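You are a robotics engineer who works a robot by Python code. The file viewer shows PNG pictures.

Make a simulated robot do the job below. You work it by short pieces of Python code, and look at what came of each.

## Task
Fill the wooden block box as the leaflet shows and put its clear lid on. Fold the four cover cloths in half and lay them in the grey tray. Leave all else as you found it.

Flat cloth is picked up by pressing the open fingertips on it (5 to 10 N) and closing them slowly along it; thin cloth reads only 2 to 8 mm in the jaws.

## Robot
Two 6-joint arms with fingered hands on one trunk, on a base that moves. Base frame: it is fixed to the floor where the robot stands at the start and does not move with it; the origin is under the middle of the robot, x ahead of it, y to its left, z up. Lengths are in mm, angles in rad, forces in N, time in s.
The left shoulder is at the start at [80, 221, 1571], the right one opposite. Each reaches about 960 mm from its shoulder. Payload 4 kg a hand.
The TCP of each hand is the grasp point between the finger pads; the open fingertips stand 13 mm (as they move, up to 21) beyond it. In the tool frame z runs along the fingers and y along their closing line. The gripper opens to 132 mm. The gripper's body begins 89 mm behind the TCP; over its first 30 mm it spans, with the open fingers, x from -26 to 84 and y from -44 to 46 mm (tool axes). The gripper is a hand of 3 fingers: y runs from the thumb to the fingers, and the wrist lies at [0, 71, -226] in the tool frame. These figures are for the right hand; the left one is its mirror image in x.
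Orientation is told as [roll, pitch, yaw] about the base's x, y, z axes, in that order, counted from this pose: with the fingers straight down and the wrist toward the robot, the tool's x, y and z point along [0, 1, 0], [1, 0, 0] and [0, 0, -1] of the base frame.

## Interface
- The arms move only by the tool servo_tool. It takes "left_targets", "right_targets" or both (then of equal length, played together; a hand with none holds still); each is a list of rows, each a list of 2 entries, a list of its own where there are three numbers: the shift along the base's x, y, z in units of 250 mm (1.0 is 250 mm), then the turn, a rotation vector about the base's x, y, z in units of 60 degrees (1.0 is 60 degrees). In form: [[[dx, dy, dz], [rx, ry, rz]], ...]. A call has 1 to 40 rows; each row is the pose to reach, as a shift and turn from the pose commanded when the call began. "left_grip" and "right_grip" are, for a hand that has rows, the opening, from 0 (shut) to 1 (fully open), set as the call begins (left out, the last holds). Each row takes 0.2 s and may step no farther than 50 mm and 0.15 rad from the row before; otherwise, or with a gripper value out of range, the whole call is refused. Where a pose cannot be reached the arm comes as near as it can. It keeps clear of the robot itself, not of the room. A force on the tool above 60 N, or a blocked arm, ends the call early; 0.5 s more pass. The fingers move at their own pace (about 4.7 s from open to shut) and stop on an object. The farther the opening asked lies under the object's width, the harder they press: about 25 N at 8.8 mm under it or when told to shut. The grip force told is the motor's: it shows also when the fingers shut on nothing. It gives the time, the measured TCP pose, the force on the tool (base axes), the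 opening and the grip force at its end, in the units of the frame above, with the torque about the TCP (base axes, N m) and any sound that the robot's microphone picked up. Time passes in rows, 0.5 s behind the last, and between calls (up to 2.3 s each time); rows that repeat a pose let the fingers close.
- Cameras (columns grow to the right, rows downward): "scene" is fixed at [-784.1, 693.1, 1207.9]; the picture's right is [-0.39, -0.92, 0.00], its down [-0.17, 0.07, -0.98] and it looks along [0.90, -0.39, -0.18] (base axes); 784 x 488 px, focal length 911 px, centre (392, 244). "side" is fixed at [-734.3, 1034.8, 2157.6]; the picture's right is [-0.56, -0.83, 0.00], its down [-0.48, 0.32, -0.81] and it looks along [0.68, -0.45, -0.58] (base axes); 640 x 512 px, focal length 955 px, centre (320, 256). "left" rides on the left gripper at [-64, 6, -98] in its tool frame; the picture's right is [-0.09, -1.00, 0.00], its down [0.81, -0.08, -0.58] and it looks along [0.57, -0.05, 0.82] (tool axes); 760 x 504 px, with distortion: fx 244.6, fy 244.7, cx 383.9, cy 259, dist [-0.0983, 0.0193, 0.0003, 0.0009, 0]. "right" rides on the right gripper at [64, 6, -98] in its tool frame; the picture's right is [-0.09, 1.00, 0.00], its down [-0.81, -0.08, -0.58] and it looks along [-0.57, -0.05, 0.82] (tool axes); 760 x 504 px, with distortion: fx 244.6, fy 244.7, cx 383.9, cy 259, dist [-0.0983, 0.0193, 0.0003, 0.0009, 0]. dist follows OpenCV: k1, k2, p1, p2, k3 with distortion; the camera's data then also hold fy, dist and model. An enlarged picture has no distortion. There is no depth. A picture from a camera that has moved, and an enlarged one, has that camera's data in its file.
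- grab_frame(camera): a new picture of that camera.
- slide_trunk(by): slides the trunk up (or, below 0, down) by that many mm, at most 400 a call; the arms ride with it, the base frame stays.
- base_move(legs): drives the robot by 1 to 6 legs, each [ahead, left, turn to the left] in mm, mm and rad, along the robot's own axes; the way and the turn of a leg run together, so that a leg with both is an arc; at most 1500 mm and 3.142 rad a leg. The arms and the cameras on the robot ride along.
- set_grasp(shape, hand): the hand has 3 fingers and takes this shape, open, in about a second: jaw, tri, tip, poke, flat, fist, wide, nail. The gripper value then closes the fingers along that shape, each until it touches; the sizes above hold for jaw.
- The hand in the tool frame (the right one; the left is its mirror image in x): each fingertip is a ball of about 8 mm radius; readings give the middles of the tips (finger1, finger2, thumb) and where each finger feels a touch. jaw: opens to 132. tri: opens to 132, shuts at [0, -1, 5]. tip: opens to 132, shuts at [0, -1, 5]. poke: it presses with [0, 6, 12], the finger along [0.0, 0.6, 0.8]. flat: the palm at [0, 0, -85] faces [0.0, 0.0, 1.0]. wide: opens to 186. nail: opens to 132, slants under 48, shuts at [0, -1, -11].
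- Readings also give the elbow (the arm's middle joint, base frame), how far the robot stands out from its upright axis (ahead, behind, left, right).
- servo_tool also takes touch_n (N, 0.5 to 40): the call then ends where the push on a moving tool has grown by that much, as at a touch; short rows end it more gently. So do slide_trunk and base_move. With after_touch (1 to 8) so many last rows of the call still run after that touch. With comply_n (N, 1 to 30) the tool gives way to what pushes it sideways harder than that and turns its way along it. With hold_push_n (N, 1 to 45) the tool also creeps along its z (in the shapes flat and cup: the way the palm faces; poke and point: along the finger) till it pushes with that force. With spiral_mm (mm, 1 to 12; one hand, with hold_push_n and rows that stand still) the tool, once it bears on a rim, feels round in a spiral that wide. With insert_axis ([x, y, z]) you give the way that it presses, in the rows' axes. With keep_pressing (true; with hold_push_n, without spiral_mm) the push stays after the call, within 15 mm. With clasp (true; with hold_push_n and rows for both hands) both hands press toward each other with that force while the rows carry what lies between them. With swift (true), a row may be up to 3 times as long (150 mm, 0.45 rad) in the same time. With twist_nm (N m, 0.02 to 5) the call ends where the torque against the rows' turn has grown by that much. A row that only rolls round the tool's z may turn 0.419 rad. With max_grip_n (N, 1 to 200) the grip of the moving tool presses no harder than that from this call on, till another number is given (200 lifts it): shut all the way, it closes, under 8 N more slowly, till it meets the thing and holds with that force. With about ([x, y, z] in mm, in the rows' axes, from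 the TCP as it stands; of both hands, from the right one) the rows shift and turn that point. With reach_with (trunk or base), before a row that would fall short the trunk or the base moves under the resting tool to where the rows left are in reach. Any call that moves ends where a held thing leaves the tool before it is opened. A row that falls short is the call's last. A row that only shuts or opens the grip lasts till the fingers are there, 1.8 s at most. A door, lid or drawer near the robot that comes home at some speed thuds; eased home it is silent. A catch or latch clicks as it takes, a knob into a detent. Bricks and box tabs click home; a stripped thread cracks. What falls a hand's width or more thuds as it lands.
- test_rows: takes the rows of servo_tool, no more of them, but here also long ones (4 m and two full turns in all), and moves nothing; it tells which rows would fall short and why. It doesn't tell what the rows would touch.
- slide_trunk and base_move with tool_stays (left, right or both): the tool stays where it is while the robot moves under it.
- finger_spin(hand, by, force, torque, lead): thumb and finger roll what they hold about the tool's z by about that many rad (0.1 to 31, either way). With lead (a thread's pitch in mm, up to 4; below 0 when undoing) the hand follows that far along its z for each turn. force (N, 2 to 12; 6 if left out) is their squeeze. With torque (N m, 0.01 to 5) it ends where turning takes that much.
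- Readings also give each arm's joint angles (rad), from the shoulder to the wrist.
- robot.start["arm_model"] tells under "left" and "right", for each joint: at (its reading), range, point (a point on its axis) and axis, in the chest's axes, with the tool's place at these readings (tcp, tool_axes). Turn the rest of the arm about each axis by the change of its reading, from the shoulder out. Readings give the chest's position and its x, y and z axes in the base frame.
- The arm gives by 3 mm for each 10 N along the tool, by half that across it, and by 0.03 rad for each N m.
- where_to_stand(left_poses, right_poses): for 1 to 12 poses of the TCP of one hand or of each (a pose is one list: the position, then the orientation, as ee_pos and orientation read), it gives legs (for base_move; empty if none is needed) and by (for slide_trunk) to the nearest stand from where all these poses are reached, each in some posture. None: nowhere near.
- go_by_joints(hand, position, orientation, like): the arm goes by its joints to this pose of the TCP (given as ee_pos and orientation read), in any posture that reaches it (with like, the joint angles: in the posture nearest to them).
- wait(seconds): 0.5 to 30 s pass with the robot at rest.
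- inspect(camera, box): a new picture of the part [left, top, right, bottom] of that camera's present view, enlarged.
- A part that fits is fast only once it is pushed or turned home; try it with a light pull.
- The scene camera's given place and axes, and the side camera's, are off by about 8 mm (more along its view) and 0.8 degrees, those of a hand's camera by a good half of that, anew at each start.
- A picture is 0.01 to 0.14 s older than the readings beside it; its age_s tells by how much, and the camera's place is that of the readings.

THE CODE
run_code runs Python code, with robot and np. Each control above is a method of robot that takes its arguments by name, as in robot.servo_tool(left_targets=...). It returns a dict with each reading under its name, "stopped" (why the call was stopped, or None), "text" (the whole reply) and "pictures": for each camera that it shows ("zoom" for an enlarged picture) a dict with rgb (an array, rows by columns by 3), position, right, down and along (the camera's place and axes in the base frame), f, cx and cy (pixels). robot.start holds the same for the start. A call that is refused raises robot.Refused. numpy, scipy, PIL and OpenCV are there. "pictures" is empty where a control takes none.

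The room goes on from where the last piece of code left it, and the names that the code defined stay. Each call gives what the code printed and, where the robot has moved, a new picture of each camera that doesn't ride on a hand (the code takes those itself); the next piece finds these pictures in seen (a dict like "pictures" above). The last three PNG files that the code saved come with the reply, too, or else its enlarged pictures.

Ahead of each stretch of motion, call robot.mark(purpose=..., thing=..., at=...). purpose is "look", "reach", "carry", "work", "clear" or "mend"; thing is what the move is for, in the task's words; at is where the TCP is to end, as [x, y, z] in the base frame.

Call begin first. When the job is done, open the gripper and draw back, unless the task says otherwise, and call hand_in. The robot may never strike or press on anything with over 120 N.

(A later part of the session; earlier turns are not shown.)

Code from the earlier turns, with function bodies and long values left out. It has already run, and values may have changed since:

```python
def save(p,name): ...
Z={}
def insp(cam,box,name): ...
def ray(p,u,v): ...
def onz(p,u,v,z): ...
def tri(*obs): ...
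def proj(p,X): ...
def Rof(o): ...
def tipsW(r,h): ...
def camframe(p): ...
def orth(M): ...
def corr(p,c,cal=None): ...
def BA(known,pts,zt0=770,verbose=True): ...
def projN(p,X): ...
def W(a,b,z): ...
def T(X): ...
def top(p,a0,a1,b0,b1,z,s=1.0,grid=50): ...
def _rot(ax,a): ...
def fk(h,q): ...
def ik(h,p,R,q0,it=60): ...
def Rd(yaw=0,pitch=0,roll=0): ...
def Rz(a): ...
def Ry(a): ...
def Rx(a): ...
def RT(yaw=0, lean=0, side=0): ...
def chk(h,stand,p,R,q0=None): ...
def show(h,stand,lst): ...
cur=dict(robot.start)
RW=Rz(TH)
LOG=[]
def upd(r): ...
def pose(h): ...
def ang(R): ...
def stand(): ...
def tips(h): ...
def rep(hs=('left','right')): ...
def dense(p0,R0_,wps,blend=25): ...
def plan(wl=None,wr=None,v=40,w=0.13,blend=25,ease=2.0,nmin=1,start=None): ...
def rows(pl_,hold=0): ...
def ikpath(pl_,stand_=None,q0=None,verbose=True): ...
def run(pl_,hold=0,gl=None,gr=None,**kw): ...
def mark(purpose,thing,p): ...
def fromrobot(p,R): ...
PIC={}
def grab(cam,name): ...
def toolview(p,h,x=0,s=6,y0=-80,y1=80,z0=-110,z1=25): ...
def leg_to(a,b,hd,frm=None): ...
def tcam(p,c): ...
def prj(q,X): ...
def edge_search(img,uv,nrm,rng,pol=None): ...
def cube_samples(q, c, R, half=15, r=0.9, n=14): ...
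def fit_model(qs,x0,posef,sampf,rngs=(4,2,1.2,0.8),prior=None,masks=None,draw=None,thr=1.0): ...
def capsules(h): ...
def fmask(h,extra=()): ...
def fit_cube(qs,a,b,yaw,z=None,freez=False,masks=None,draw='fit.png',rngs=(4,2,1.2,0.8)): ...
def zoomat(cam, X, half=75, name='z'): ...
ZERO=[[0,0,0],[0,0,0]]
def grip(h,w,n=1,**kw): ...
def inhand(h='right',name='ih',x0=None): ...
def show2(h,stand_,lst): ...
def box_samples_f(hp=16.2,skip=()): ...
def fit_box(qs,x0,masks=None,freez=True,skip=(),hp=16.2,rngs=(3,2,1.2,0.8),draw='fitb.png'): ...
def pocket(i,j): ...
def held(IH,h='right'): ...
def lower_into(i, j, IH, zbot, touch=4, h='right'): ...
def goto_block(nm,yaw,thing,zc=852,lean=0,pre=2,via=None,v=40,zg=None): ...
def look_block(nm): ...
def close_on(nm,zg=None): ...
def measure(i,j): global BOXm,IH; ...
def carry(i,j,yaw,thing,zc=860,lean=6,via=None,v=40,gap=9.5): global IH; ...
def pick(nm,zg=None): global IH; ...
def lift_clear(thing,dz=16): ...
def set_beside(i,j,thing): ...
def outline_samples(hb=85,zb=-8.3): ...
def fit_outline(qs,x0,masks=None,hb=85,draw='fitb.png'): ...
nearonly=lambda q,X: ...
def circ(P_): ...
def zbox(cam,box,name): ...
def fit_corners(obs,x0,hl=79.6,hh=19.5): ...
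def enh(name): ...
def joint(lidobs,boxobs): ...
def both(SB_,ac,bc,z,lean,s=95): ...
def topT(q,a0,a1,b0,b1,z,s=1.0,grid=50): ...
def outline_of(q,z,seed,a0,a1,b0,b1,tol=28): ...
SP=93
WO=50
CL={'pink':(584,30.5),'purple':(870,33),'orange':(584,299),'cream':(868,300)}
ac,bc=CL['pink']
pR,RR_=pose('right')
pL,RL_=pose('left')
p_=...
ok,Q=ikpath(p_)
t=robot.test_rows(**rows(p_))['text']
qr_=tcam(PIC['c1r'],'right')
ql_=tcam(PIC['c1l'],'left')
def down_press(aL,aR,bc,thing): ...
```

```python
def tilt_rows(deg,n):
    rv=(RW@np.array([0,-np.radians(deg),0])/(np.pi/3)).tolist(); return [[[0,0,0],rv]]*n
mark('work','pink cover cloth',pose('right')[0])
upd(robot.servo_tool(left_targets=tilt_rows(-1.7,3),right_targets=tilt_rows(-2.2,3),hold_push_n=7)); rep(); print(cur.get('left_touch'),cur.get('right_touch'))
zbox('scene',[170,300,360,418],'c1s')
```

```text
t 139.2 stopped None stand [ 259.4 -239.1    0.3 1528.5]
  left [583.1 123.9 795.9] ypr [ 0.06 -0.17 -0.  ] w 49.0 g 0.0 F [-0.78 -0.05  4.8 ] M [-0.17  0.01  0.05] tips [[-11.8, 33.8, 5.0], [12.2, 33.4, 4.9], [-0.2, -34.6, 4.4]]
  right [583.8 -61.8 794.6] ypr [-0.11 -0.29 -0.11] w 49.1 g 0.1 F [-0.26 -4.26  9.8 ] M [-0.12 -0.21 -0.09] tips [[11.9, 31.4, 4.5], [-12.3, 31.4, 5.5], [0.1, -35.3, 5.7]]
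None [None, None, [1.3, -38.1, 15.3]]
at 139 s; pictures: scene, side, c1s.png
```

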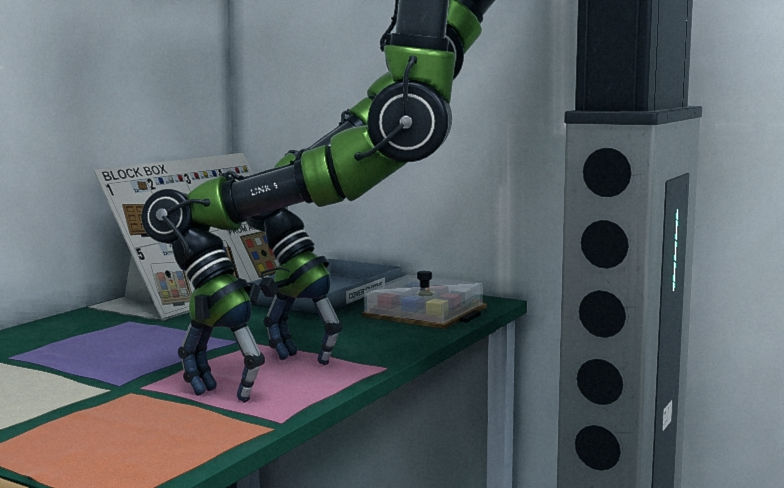

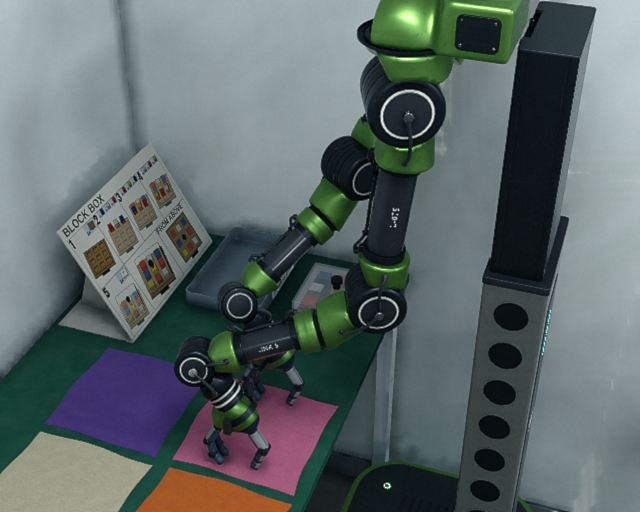

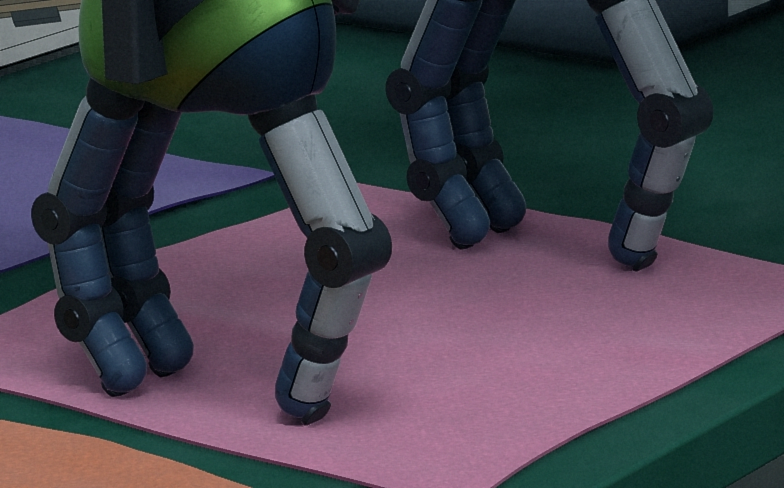

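```python
upd(robot.servo_tool(left_targets=[ZERO]*11,right_targets=tilt_rows(0.4,11),hold_push_n=7,left_grip=0,right_grip=0,max_grip_n=25)); rep(); print(cur.get('left_touch'),cur.get('right_touch'))
zbox('scene',[130,290,400,440],'c1s'); grab('right','c1r'); grab('left','c1l')
```

```text
t 142.0 stopped None stand [ 259.4 -239.1    0.3 1528.7]
  left [584.1 123.4 793.5] ypr [-0.06  0.    0.11] w 7.0 g 25.3 F [ 1.71 -0.38  8.2 ] M [-0.13 -0.04  0.02] tips [[-11.9, 0.4, 0.5], [11.8, -0.8, 1.1], [-0.1, -6.4, -1.7]]
  right [582.8 -62.4 794.1] ypr [-0.12  0.23 -0.12] w 9.4 g 25.0 F [ 0.26 -1.18  8.4 ] M [-0.19 -0.01  0.  ] tips [[11.5, 14.6, 3.4], [-12.5, 13.8, 3.2], [0.3, 4.2, -2.2]]
None [None, None, [1.3, -38.1, 15.3]]
at 142 s; pictures: scene, side, c1s.png, c1r.png, c1l.png
```

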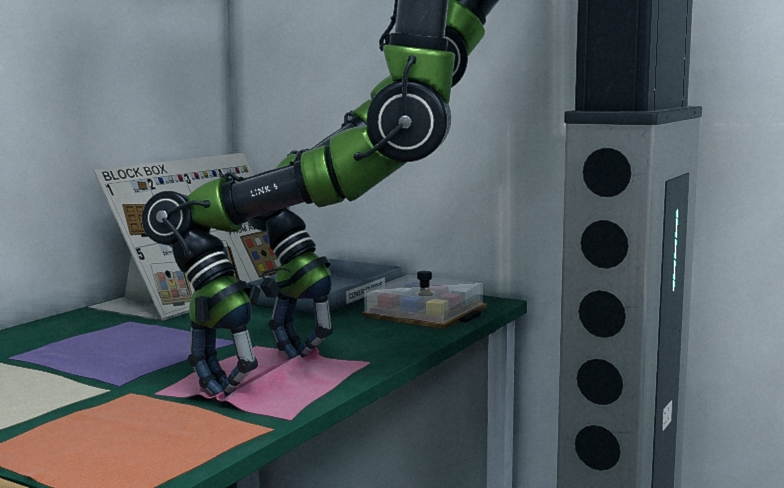

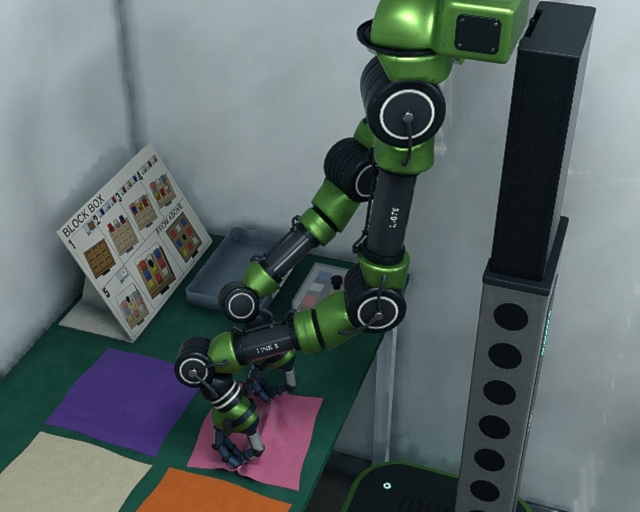

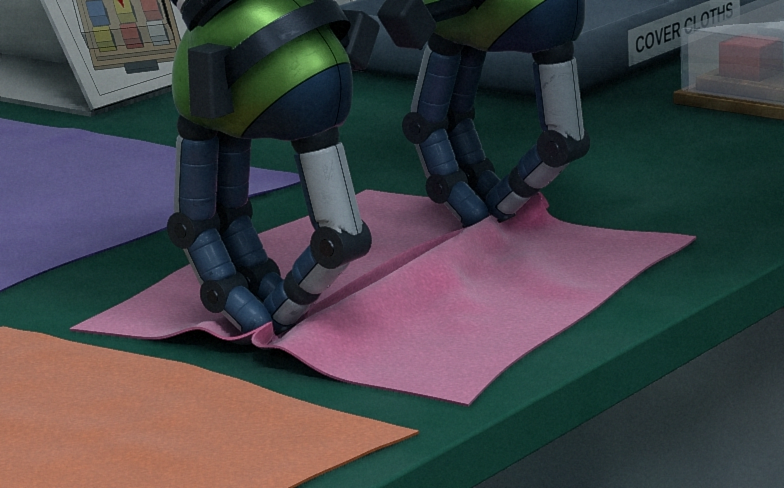

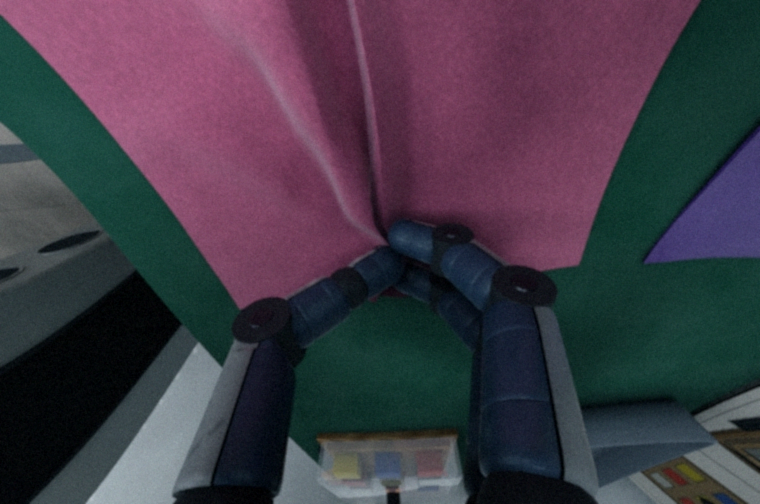

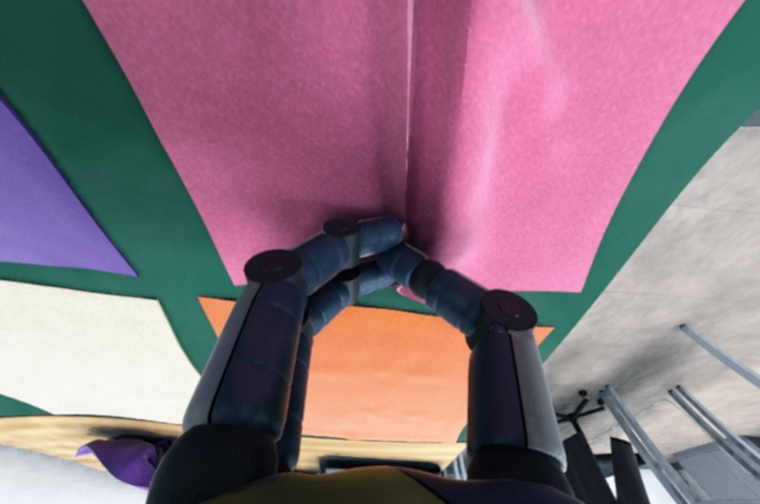

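```python
qr_=tcam(PIC['c1r'],'right'); ql_=tcam(PIC['c1l'],'left')
print([onz(qr_,*uv,784) for uv in [(240,308),(580,265),(100,128),(640,110)]])
print([onz(ql_,*uv,784) for uv in [(583,292),(234,285),(660,130),(150,130)]])
pL,RL_=pose('left'); pR,RR_=pose('right')
def pair(a,bc,z,lean,bl=30): return ((a,bc+SP,z),RT(0,lean),bl),((a,bc-SP,z),RT(0,lean),bl)
def plan2(lst,**kw):
    P_=[pair(*x) for x in lst]; return plan(wl=[x[0] for x in P_],wr=[x[1] for x in P_],**kw)
p_=plan2([(584,31,825,7,10),(590,31,945,33)],v=20,w=0.09); ok,_=ikpath(p_)
if ok:
    mark('work','pink cover cloth',(590,31-SP,945)); run(p_); rep()
    zbox('scene',[130,230,400,420],'c1s'); grab('right','c1r'); grab('left','c1l')
```

```text
[array([490.14, -98.89, 784.  ]), array([694.7 , -82.01, 784.  ]), array([473.71,   8.13, 784.  ]), array([691.21,  -5.08, 784.  ])]
[array([449.7, 147.1, 784. ]), array([673.66, 162.26, 784.  ]), array([468.89,  52.13, 784.  ]), array([690.83,  74.98, 784.  ])]
left 10 rows; max err 0.0 min marg 0.08 maxdq 0.12 min b of arm -84 end q [ 0.64 -0.4   2.09 -0.08 -1.79 -0.66] 
right 10 rows; max err 0.0 min marg 0.25 maxdq 0.22 min b of arm -374 end q [-1.13  0.15  1.55  0.12 -1.76  1.15] 
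t 144.4 stopped stopped in row 9 (left hand): the held thing left the tool; the commanded pose is now the measured one stand [ 259.4 -239.1    0.3 1528.5]
  left [588.4 124.7 934.7] ypr [-0.11 31.11 -0.3 ] w 1.1 g 13.4 F [-1.38 -1.22 -0.7 ] M [ 0.14 -0.25  0.09] tips [[-12.3, -1.7, 2.4], [11.6, -1.6, 1.4], [-0.1, -4.2, -0.7]]
  right [588.8 -62.1 935.1] ypr [ 0.2  30.88  0.1 ] w 2.8 g 24.9 F [ 1.38  1.72 -1.  ] M [-0.28  0.16 -0.12] tips [[12.0, 9.5, 3.0], [-11.1, 12.2, 2.2], [-0.2, 7.0, -1.3]]
at 145 s; pictures: scene, side, c1s.png, c1r.png, c1l.png
```

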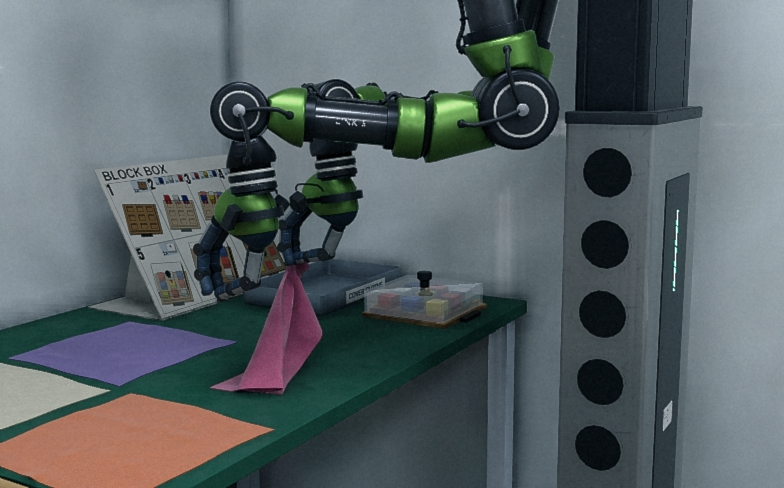

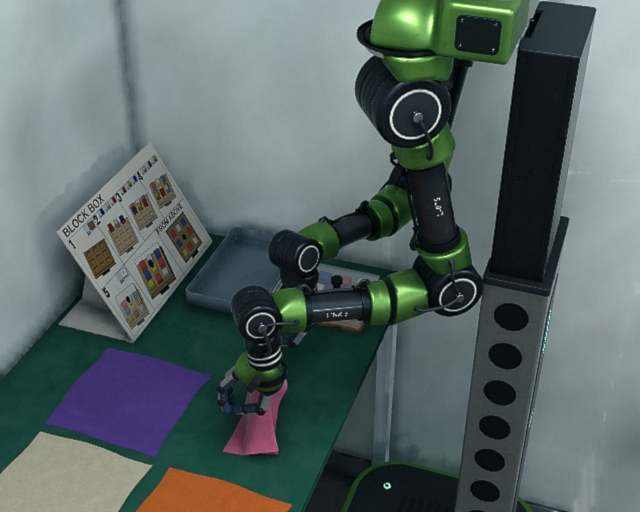

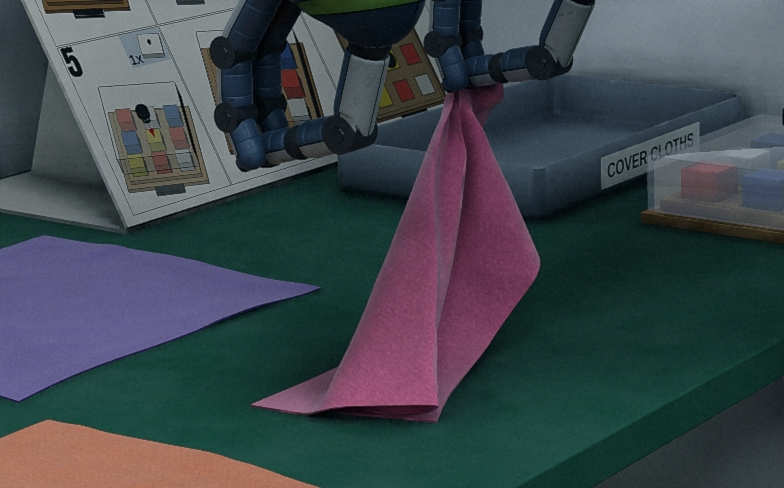

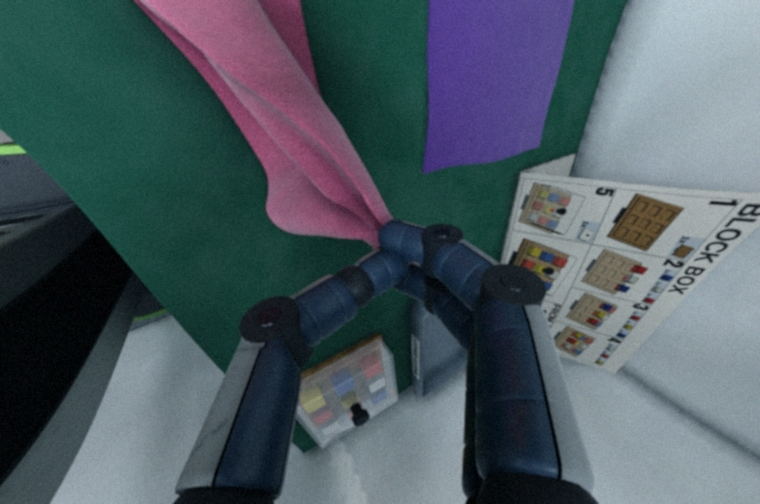

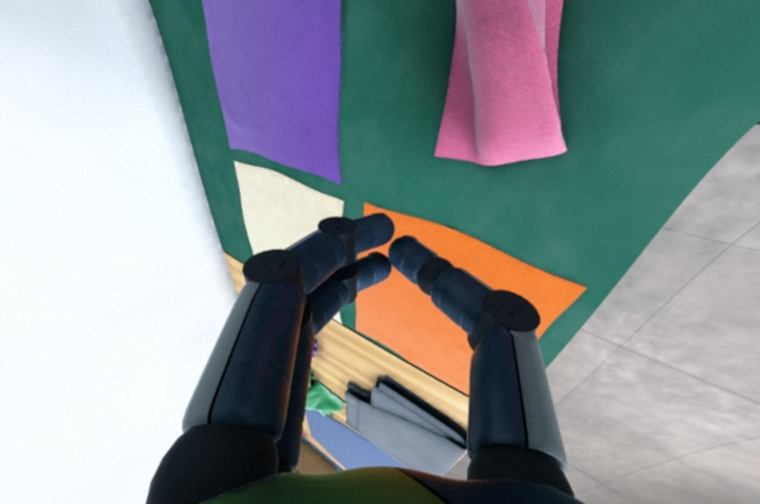

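```python
m1=zbox('scene',[200,345,310,413],'m1'); m2=zbox('left',[400,0,620,190],'m2'); m3=zbox('side',[205,370,315,468],'m3')
for n in ('m1','m2','m3'): enh(n)
```

```text
at 145 s; pictures: m1.png, m2.png, m3.png
```

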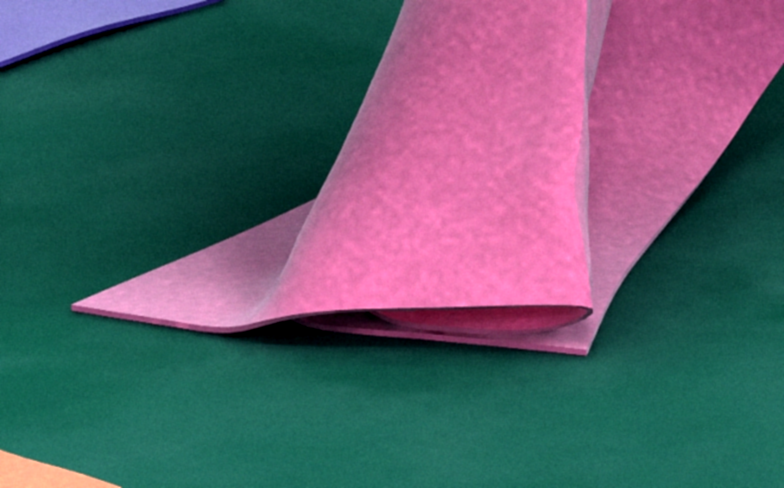

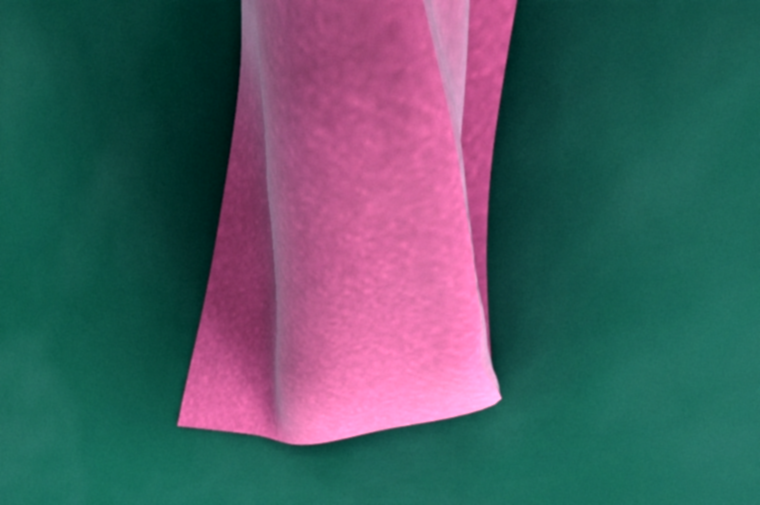

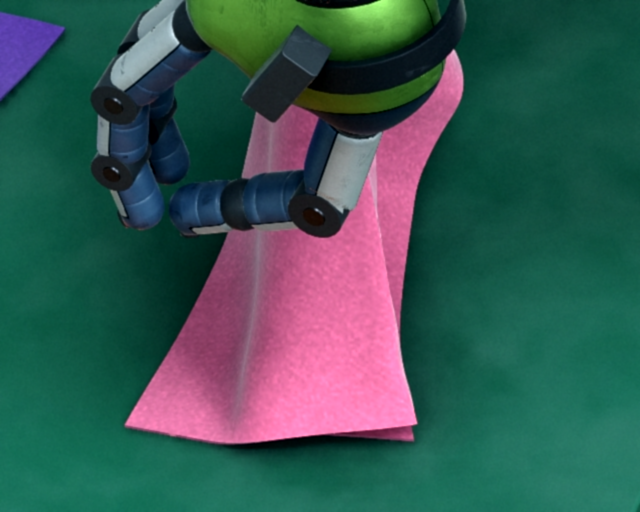

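```python
print('far corner',tri((m1,71,306),(m3,125,425)),onz(m2,178,426,784))
print('top fold',tri((m1,592,309),(m3,416,425)),tri((m1,592,309),(m2,501,400)))
print('near corner',tri((m1,587,351),(m3,413,440)))
print('bend',tri((m1,235,329),(m3,233,443)))
print('inner fold',onz(m1,300,321,786))
q=tcam(Z['c1s'],'scene'); qr_=tcam(PIC['c1r'],'right'); print('near right corner',tri((q,541,265),(qr_,268,215)))
print(tips('right'))
```

```text
far corner (array([625.52, 105.59, 783.25]), [0.1, 0.1]) [622.49 104.31 784.  ]
top fold (array([520.2 ,  75.75, 791.7 ]), [0.3, 0.3]) (array([518.66,  75.69, 792.16]), [1.0, 1.0])
near corner (array([521.75,  75.6 , 782.96]), [0.2, 0.2])
bend (array([583.61, 103.65, 785.86]), [1.4, 1.4])
inner fold [575.35  96.15 786.  ]
near right corner (array([551.45, -64.43, 830.17]), [0.2, 0.2])
[[598.42 -50.05 937.4 ]
 [600.39 -73.14 939.47]
 [594.1  -62.26 939.81]]
at 145 s; pictures: none, as the robot has not moved
```

```python
zbox('scene',[262,235,332,285],'m1'); zbox('right',[330,185,470,310],'m2'); zbox('left',[330,195,470,310],'m3')
for n in ('m1','m2','m3'): enh(n)
print(LOG[-1]['text'])
```

```text
clock: 144.4
left_ee_pos: [402.4, 447.0, 934.7]
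left_orientation: [-0.005, -0.543, 0.63]
left_wrist_force: [-0.4, -1.8, -0.7]
left_torque: [0.26, -0.12, 0.09]
left_width: 1.1
left_grasp_force: 13.4
left_shape: jaw
left_fingertips: [[-12.3, -1.7, 2.4], [11.6, -1.6, 1.4], [-0.1, -4.2, -0.7]]
left_joint angles: [0.625, -0.379, 0.0, 2.058, -0.091, -1.805, -0.644]
left_elbow: [250.0, 86.0, 1166.0]
right_ee_pos: [512.6, 296.2, 935.1]
right_orientation: [0.0, -0.539, 0.632]
right_wrist_force: [0.1, 2.2, -1.0]
right_torque: [-0.32, -0.04, -0.12]
right_width: 2.8
right_grasp_force: 24.9
right_shape: jaw
right_fingertips: [[12.0, 9.5, 3.0], [-11.1, 12.2, 2.2], [-0.2, 7.0, -1.3]]
right_joint angles: [-1.11, 0.157, 0.0, 1.529, 0.145, -1.754, 1.131]
right_elbow: [526.0, -77.0, 1164.0]
left joints allow a turn about the tool's z of: [0.175, -2.967]
right joints allow a turn about the tool's z of: [1.745, -0.524]
trunk travel left (down, up): [-781.0, 59.0]
robot x, y, heading: [350.4, -40.7, 0.634]
stands out: [360.0, 290.0, 420.0, 320.0]
chest position: [347.9, -38.6, 1528.5]
chest axes: [[0.8076, 0.5897, -0.0009], [-0.5897, 0.8076, -0.0009], [0.0002, 0.0013, 1.0]]
stopped in row 9 (left hand): the held thing left the tool; the commanded pose is now the measured one
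at 145 s; pictures: m1.png, m2.png, m3.png
```

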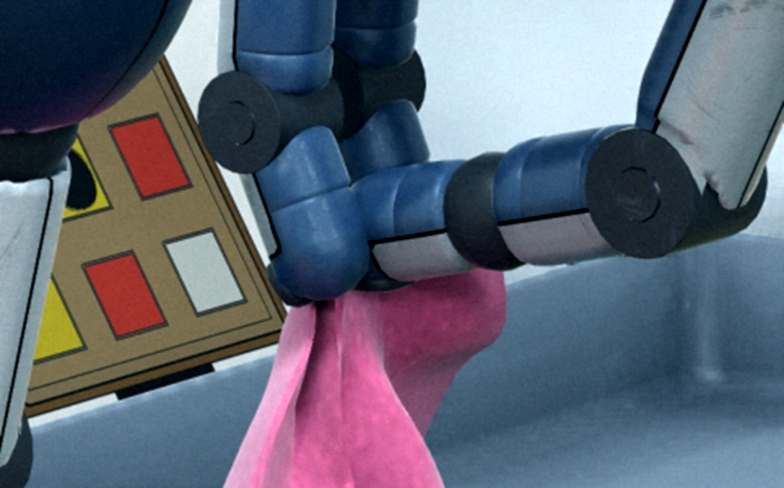

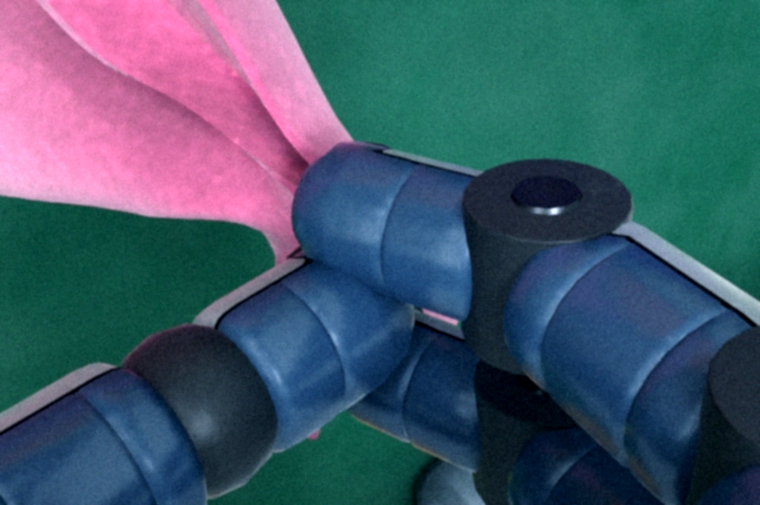

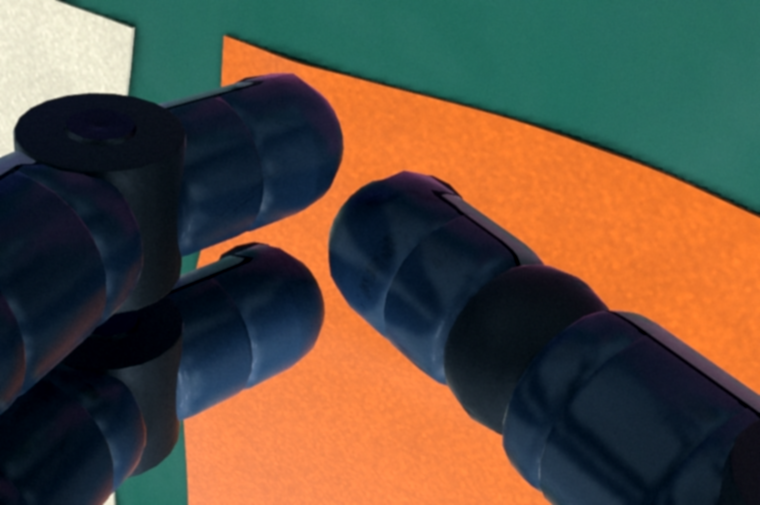

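```python
mark('mend','pink cover cloth',(612,-110,822))
p_=plan(wr=[((598,-98,875),RT(0,21),40),((612,-110,822),RT(0,10))],v=22,w=0.09); ok,_=ikpath(p_); assert ok
run(p_); rep()
r=upd(robot.set_grasp(shape='tip',hand='left')); rep(['left'])
zbox('scene',[170,300,380,430],'m1'); grab('left','c1l'); zbox('side',[175,350,345,486],'m3')
```

```text
right 8 rows; max err 0.0 min marg 0.26 maxdq 0.12 min b of arm -379 end q [-0.86  0.28  1.04  0.39 -1.67  0.83] 
t 147.5 stopped None stand [ 259.4 -238.9    0.3 1528.5]
  left [588.2 124.8 934.7] ypr [ 0.03 31.   -0.23] w 0.0 g 2.8 F [-1.26 -1.56 -0.5 ] M [ 0.17 -0.22  0.1 ] tips [[-11.5, 3.1, 3.6], [12.1, 3.2, 4.8], [0.0, -6.7, 2.2]]
  right [ 611.4 -110.2  822.3] ypr [-0.25 10.08 -0.16] w 2.6 g 25.2 F [ 1.01  0.37 -0.4 ] M [-0.08  0.16  0.  ] tips [[12.0, 9.5, 3.0], [-12.3, 11.6, 4.1], [-0.2, 7.0, -1.3]]
t 148.4 stopped None stand [ 259.3 -239.     0.3 1528.5]
  left [588.4 124.8 934.6] ypr [ 0.03 31.   -0.23] w 129.8 g 0.1 F [-1.08 -1.32 -0.5 ] M [ 0.13 -0.18  0.09] tips [[-11.5, 68.4, 7.1], [12.4, 67.9, 8.5], [-0.3, -70.1, 6.5]]
at 148 s; pictures: scene, side, m1.png, c1l.png, m3.png
```

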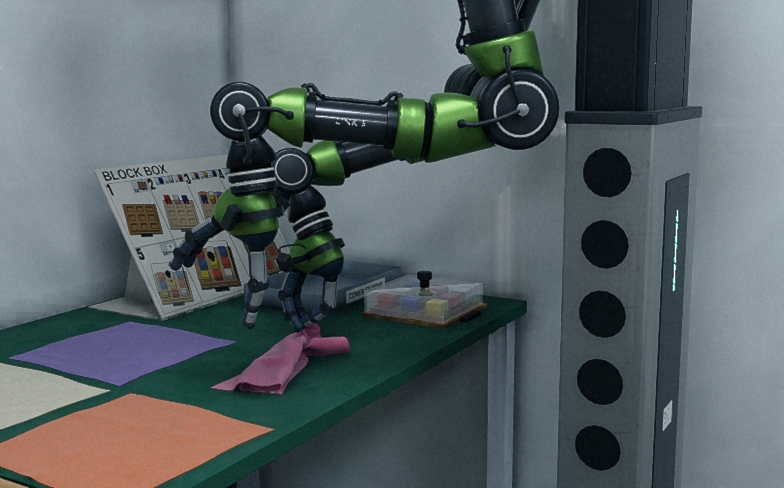

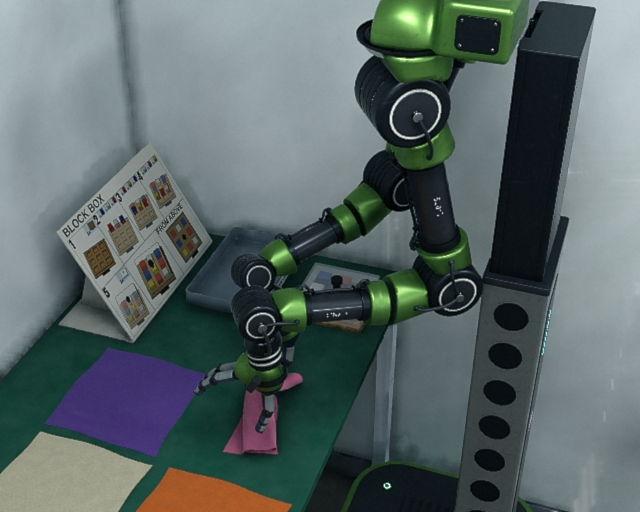

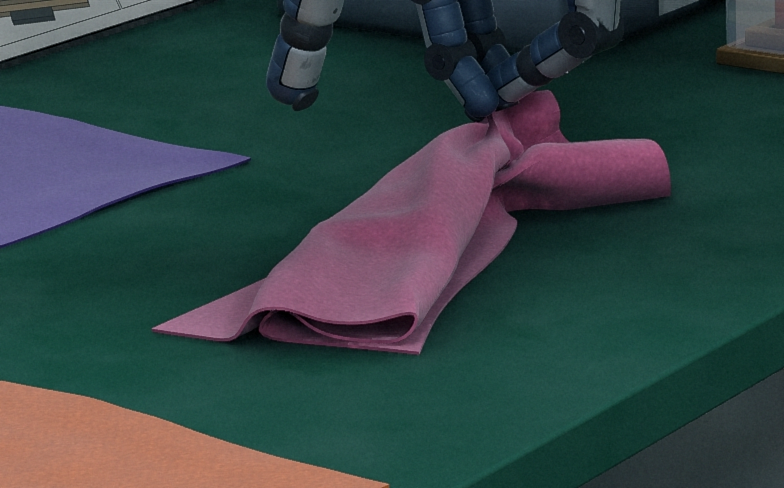

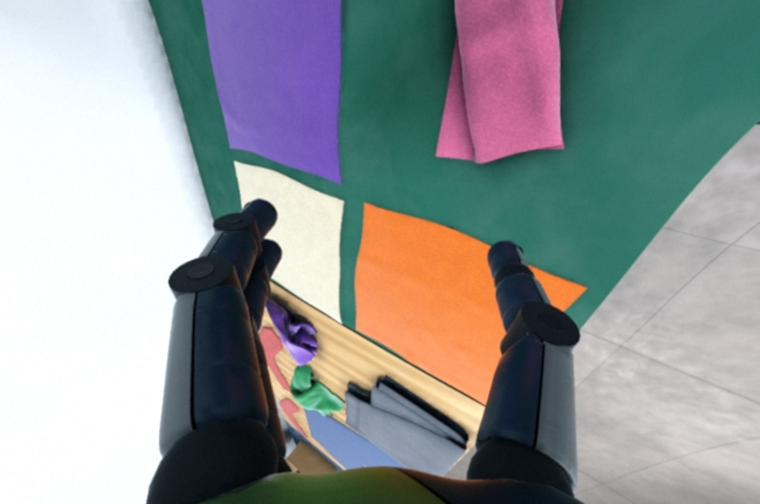

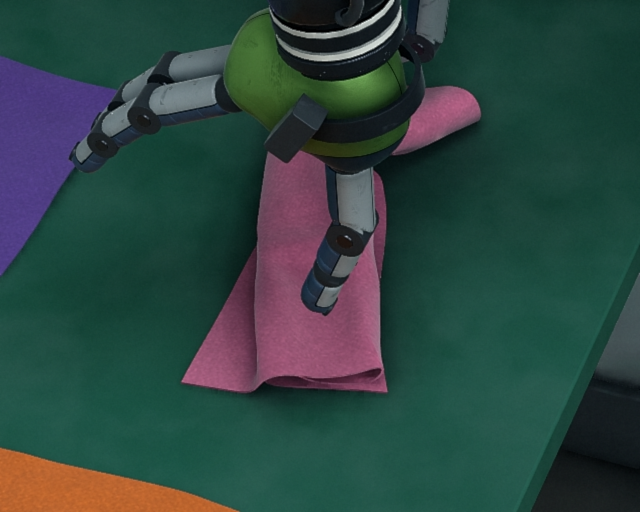

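```python
mark('mend','pink cover cloth',(648,90,807))
p_=plan(wl=[((645,92,850),RT(0,17),25),((648,90,812),RT(0,15))],v=16,w=0.09,nmin=11); ok,_=ikpath(p_); assert ok
run(p_,gl=68); rep(['left']); print(tips('left'))
zbox('scene',[170,300,380,430],'m1'); grab('left','c1l')
```

```text
left 12 rows; max err 0.0 min marg 0.14 maxdq 0.07 min b of arm -77 end q [ 0.32 -0.08  1.45 -0.14 -1.79 -0.33] 
t 151.3 stopped None stand [ 259.4 -238.9    0.3 1528.5]
  left [648.2  90.  812.5] ypr [ 0.06 15.01  0.02] w 68.2 g 0.0 F [-0.57 -0.45  0.  ] M [ 0.04 -0.1   0.04] tips [[-11.5, 42.1, 5.7], [11.9, 42.6, 4.8], [0.9, -43.1, 3.7]]
[[690.34  78.5  817.9 ]
 [690.56 101.9  818.9 ]
 [607.51  90.82 797.76]]
at 151 s; pictures: scene, side, m1.png, c1l.png
```

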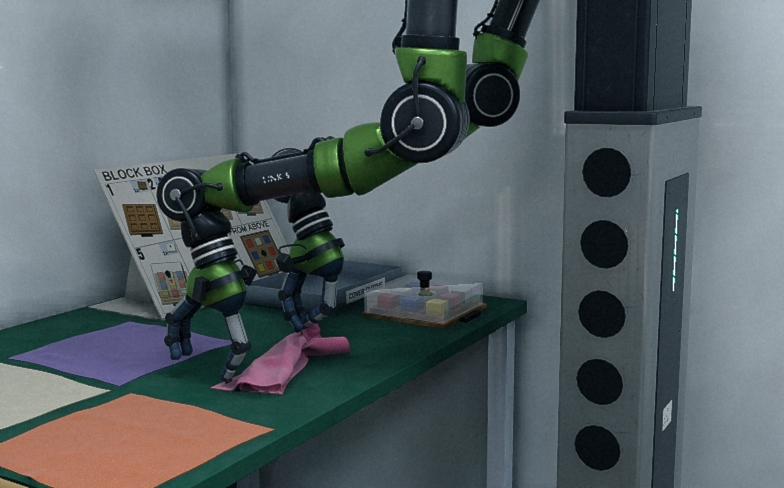

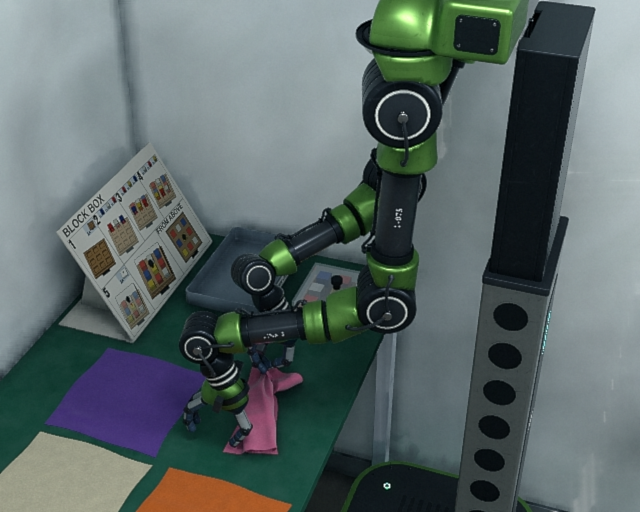

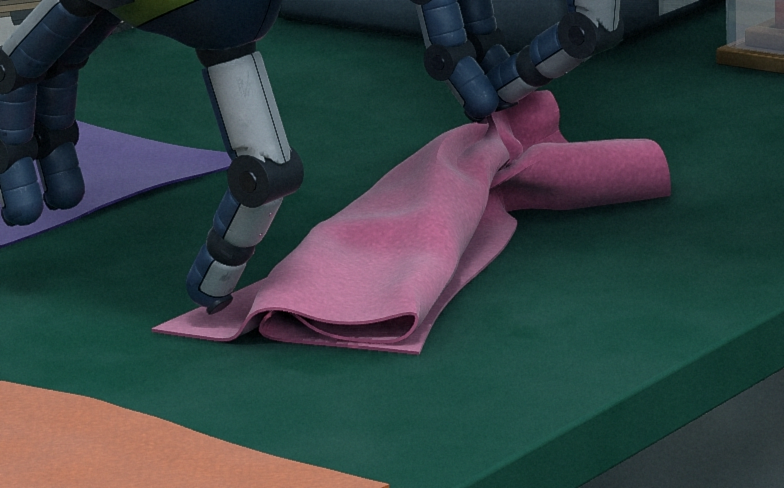

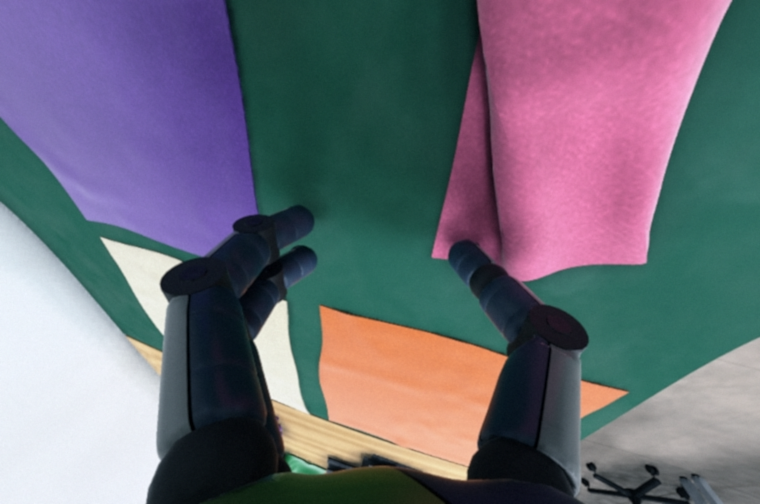

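```python
p,R=pose('left')
mark('mend','pink cover cloth',(760,78,807))
L=[(p+[0,0,-3],R),(p+[0,0,-4.5],R),(p+[0,0,-4.5],R)]+[(p+np.array([112*s,-11*s*s,-4.5]),R) for s in np.linspace(0,1,11)[1:]]
ikpath({'left':L})
run({'left':L},hold_push_n=4); rep(); print(tips('left'))
zbox('scene',[150,300,380,430],'m1'); grab('left','c1l'); zbox('side',[160,350,330,486],'m3')
```

```text
left 13 rows; max err 0.0 min marg 0.23 maxdq 0.05 min b of arm -15 end q [ 0.22  0.23  1.07 -0.09 -1.73 -0.21] 
t 154.5 stopped None stand [ 259.3 -239.     0.3 1528.5]
  left [760.   79.1 806.3] ypr [-0.03 14.73  0.1 ] w 69.4 g 0.0 F [-1.85  0.35  2.5 ] M [-0.03  0.08 -0.01] tips [[-11.5, 42.1, 5.7], [11.9, 42.6, 4.8], [0.4, -43.6, 4.4]]
  right [ 611.6 -110.   822.2] ypr [-0.25 10.08 -0.16] w 2.6 g 24.8 F [ 0.4   1.07 -0.3 ] M [-0.18  0.06  0.  ] tips [[12.0, 9.5, 3.0], [-12.3, 11.6, 4.1], [-0.2, 7.0, -1.3]]
[[802.15  67.57 811.47]
 [802.42  90.97 812.51]
 [718.94  79.55 790.96]]
at 155 s; pictures: scene, side, m1.png, c1l.png, m3.png
```

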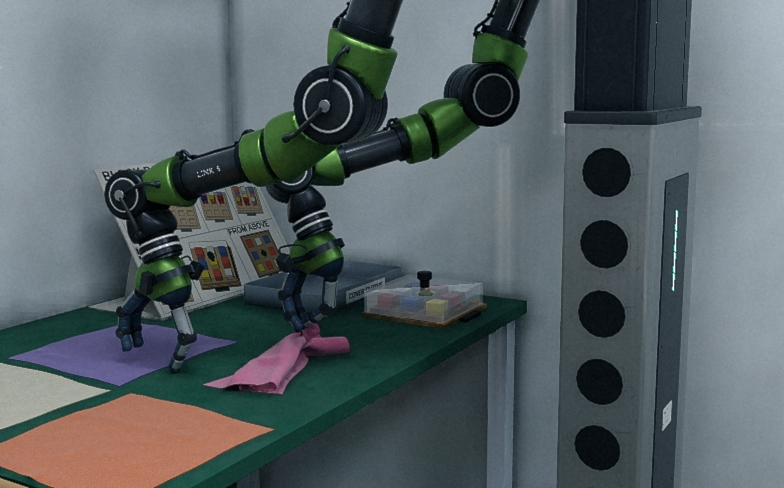

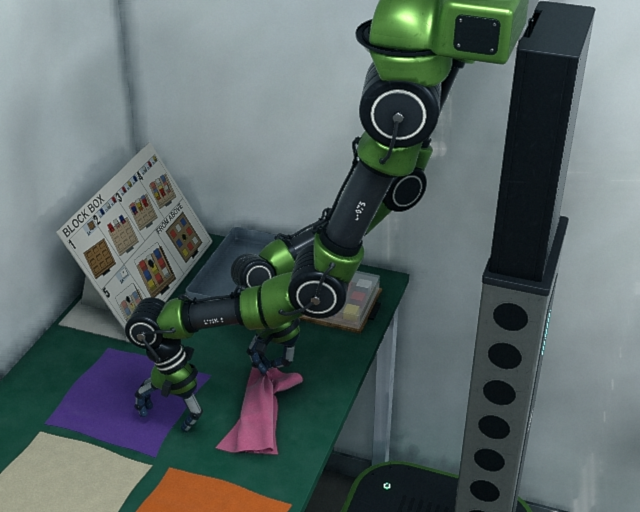

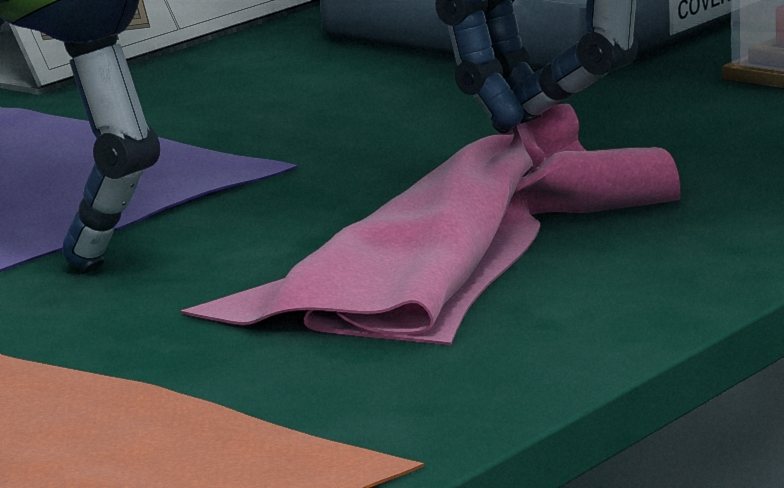

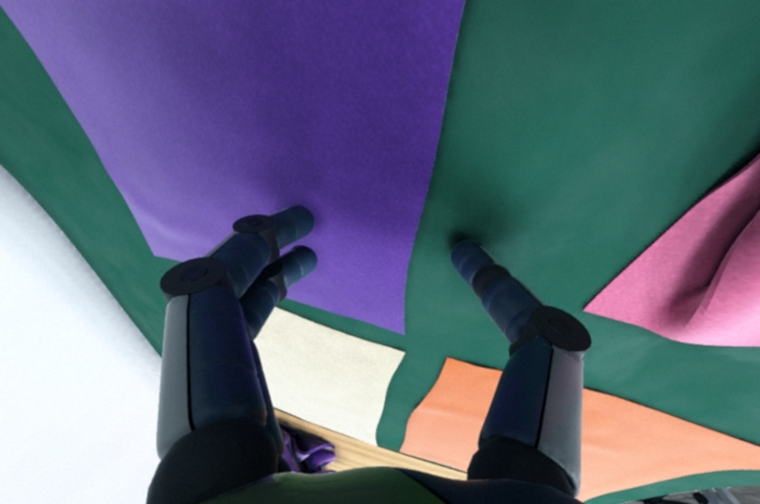

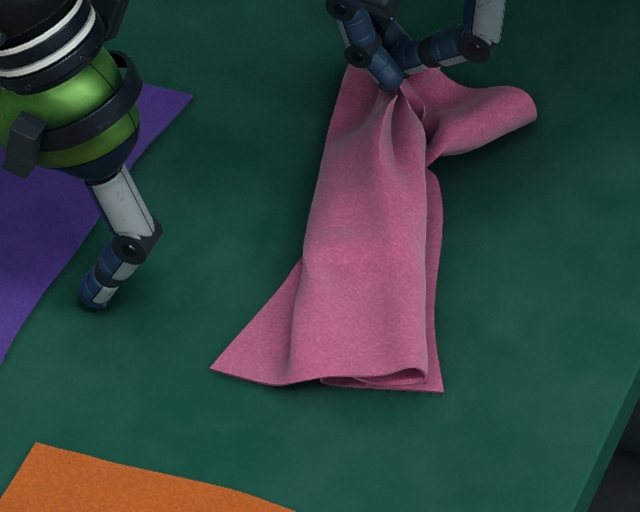

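```python
qs=tcam(Z['m3'],'side')
print([onz(qs,*uv,784) for uv in [(210,368),(277,386),(302,257),(443,392)]])
p,R=pose('left')
Rt=RT(0,11); th=Rt@np.array([0,-75.5,3.5]); print(th)
tgt=np.array([616,82,795])-th; print(tgt)
p_=plan(wl=[(p+[0,0,22],R,10),(tgt+[0,0,25],Rt,15),(tgt,Rt)],v=16,w=0.09,nmin=12); ok,_=ikpath(p_); assert ok
mark('mend','pink cover cloth',tgt)
run(p_,gl=132); rep(['left']); print(tips('left'))
zbox('scene',[170,320,330,420],'m1')
```

```text
[array([641.74, 102.05, 784.  ]), array([603.93, 101.75, 784.  ]), array([629.23,  11.93, 784.  ]), array([521.8 ,  76.54, 784.  ])]
[-73.45   0.   -17.84]
[689.45  82.   812.84]
left 12 rows; max err 0.0 min marg 0.10 maxdq 0.06 min b of arm -3 end q [ 0.25  0.07  1.29 -0.13 -1.85 -0.26] 
t 157.4 stopped None stand [ 259.4 -238.9    0.3 1528.5]
  left [690.   82.2 812.1] ypr [ 0.02 11.29 -0.16] w 130.9 g 0.1 F [-0.04  0.28 -0.1 ] M [-0.05 -0.01  0.03] tips [[-12.4, 74.0, 5.2], [11.9, 73.2, 5.4], [0.1, -75.2, 3.5]]
[[763.59  69.82 821.52]
 [762.84  94.12 821.1 ]
 [616.94  82.18 793.95]]
at 157 s; pictures: scene, side, m1.png
```

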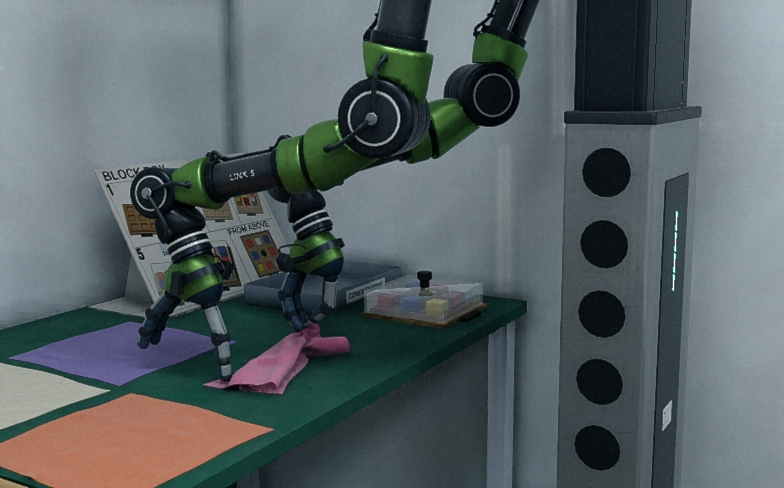

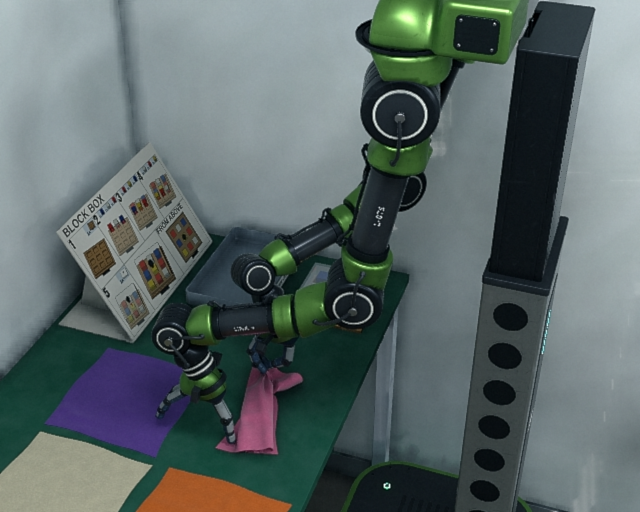

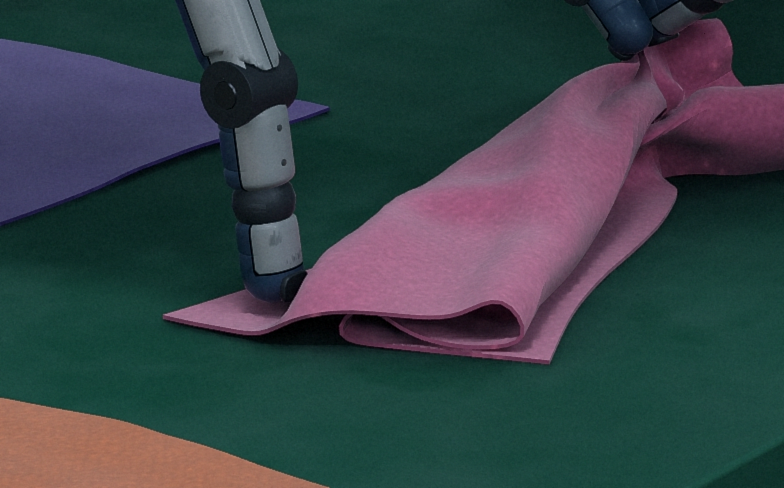

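```python
p,R=pose('left')
mark('mend','pink cover cloth',p+[100,-6,-3])
L=[(p+[0,0,-3],R)]*3+[(p+np.array([30*s,-1*s,-3]),R) for s in np.linspace(0,1,7)[1:]]
run({'left':L},hold_push_n=7); rep(); print(tips('left'),cur.get('left_touch'))
zbox('scene',[150,320,310,420],'m1')
```

```text
t 159.8 stopped None stand [ 259.3 -239.     0.3 1528.5]
  left [718.5  80.6 807.4] ypr [ 0.02 10.49 -0.22] w 131.0 g 0.1 F [-3.06 -0.12  3.7 ] M [-0.07  0.33  0.02] tips [[-12.4, 74.0, 5.2], [11.9, 73.2, 5.4], [0.1, -75.2, 3.5]]
  right [ 611.3 -110.3  822.3] ypr [-0.25 10.08 -0.16] w 2.6 g 25.5 F [ 0.6   1.17 -0.3 ] M [-0.21  0.09 -0.01] tips [[12.0, 9.5, 3.0], [-12.3, 11.6, 4.1], [-0.2, 7.0, -1.3]]
[[792.24  68.23 815.8 ]
 [791.49  92.53 815.36]
 [645.22  80.59 790.27]] [None, None, [-0.9, -49.9, 14.1]]
at 160 s; pictures: scene, side, m1.png
```

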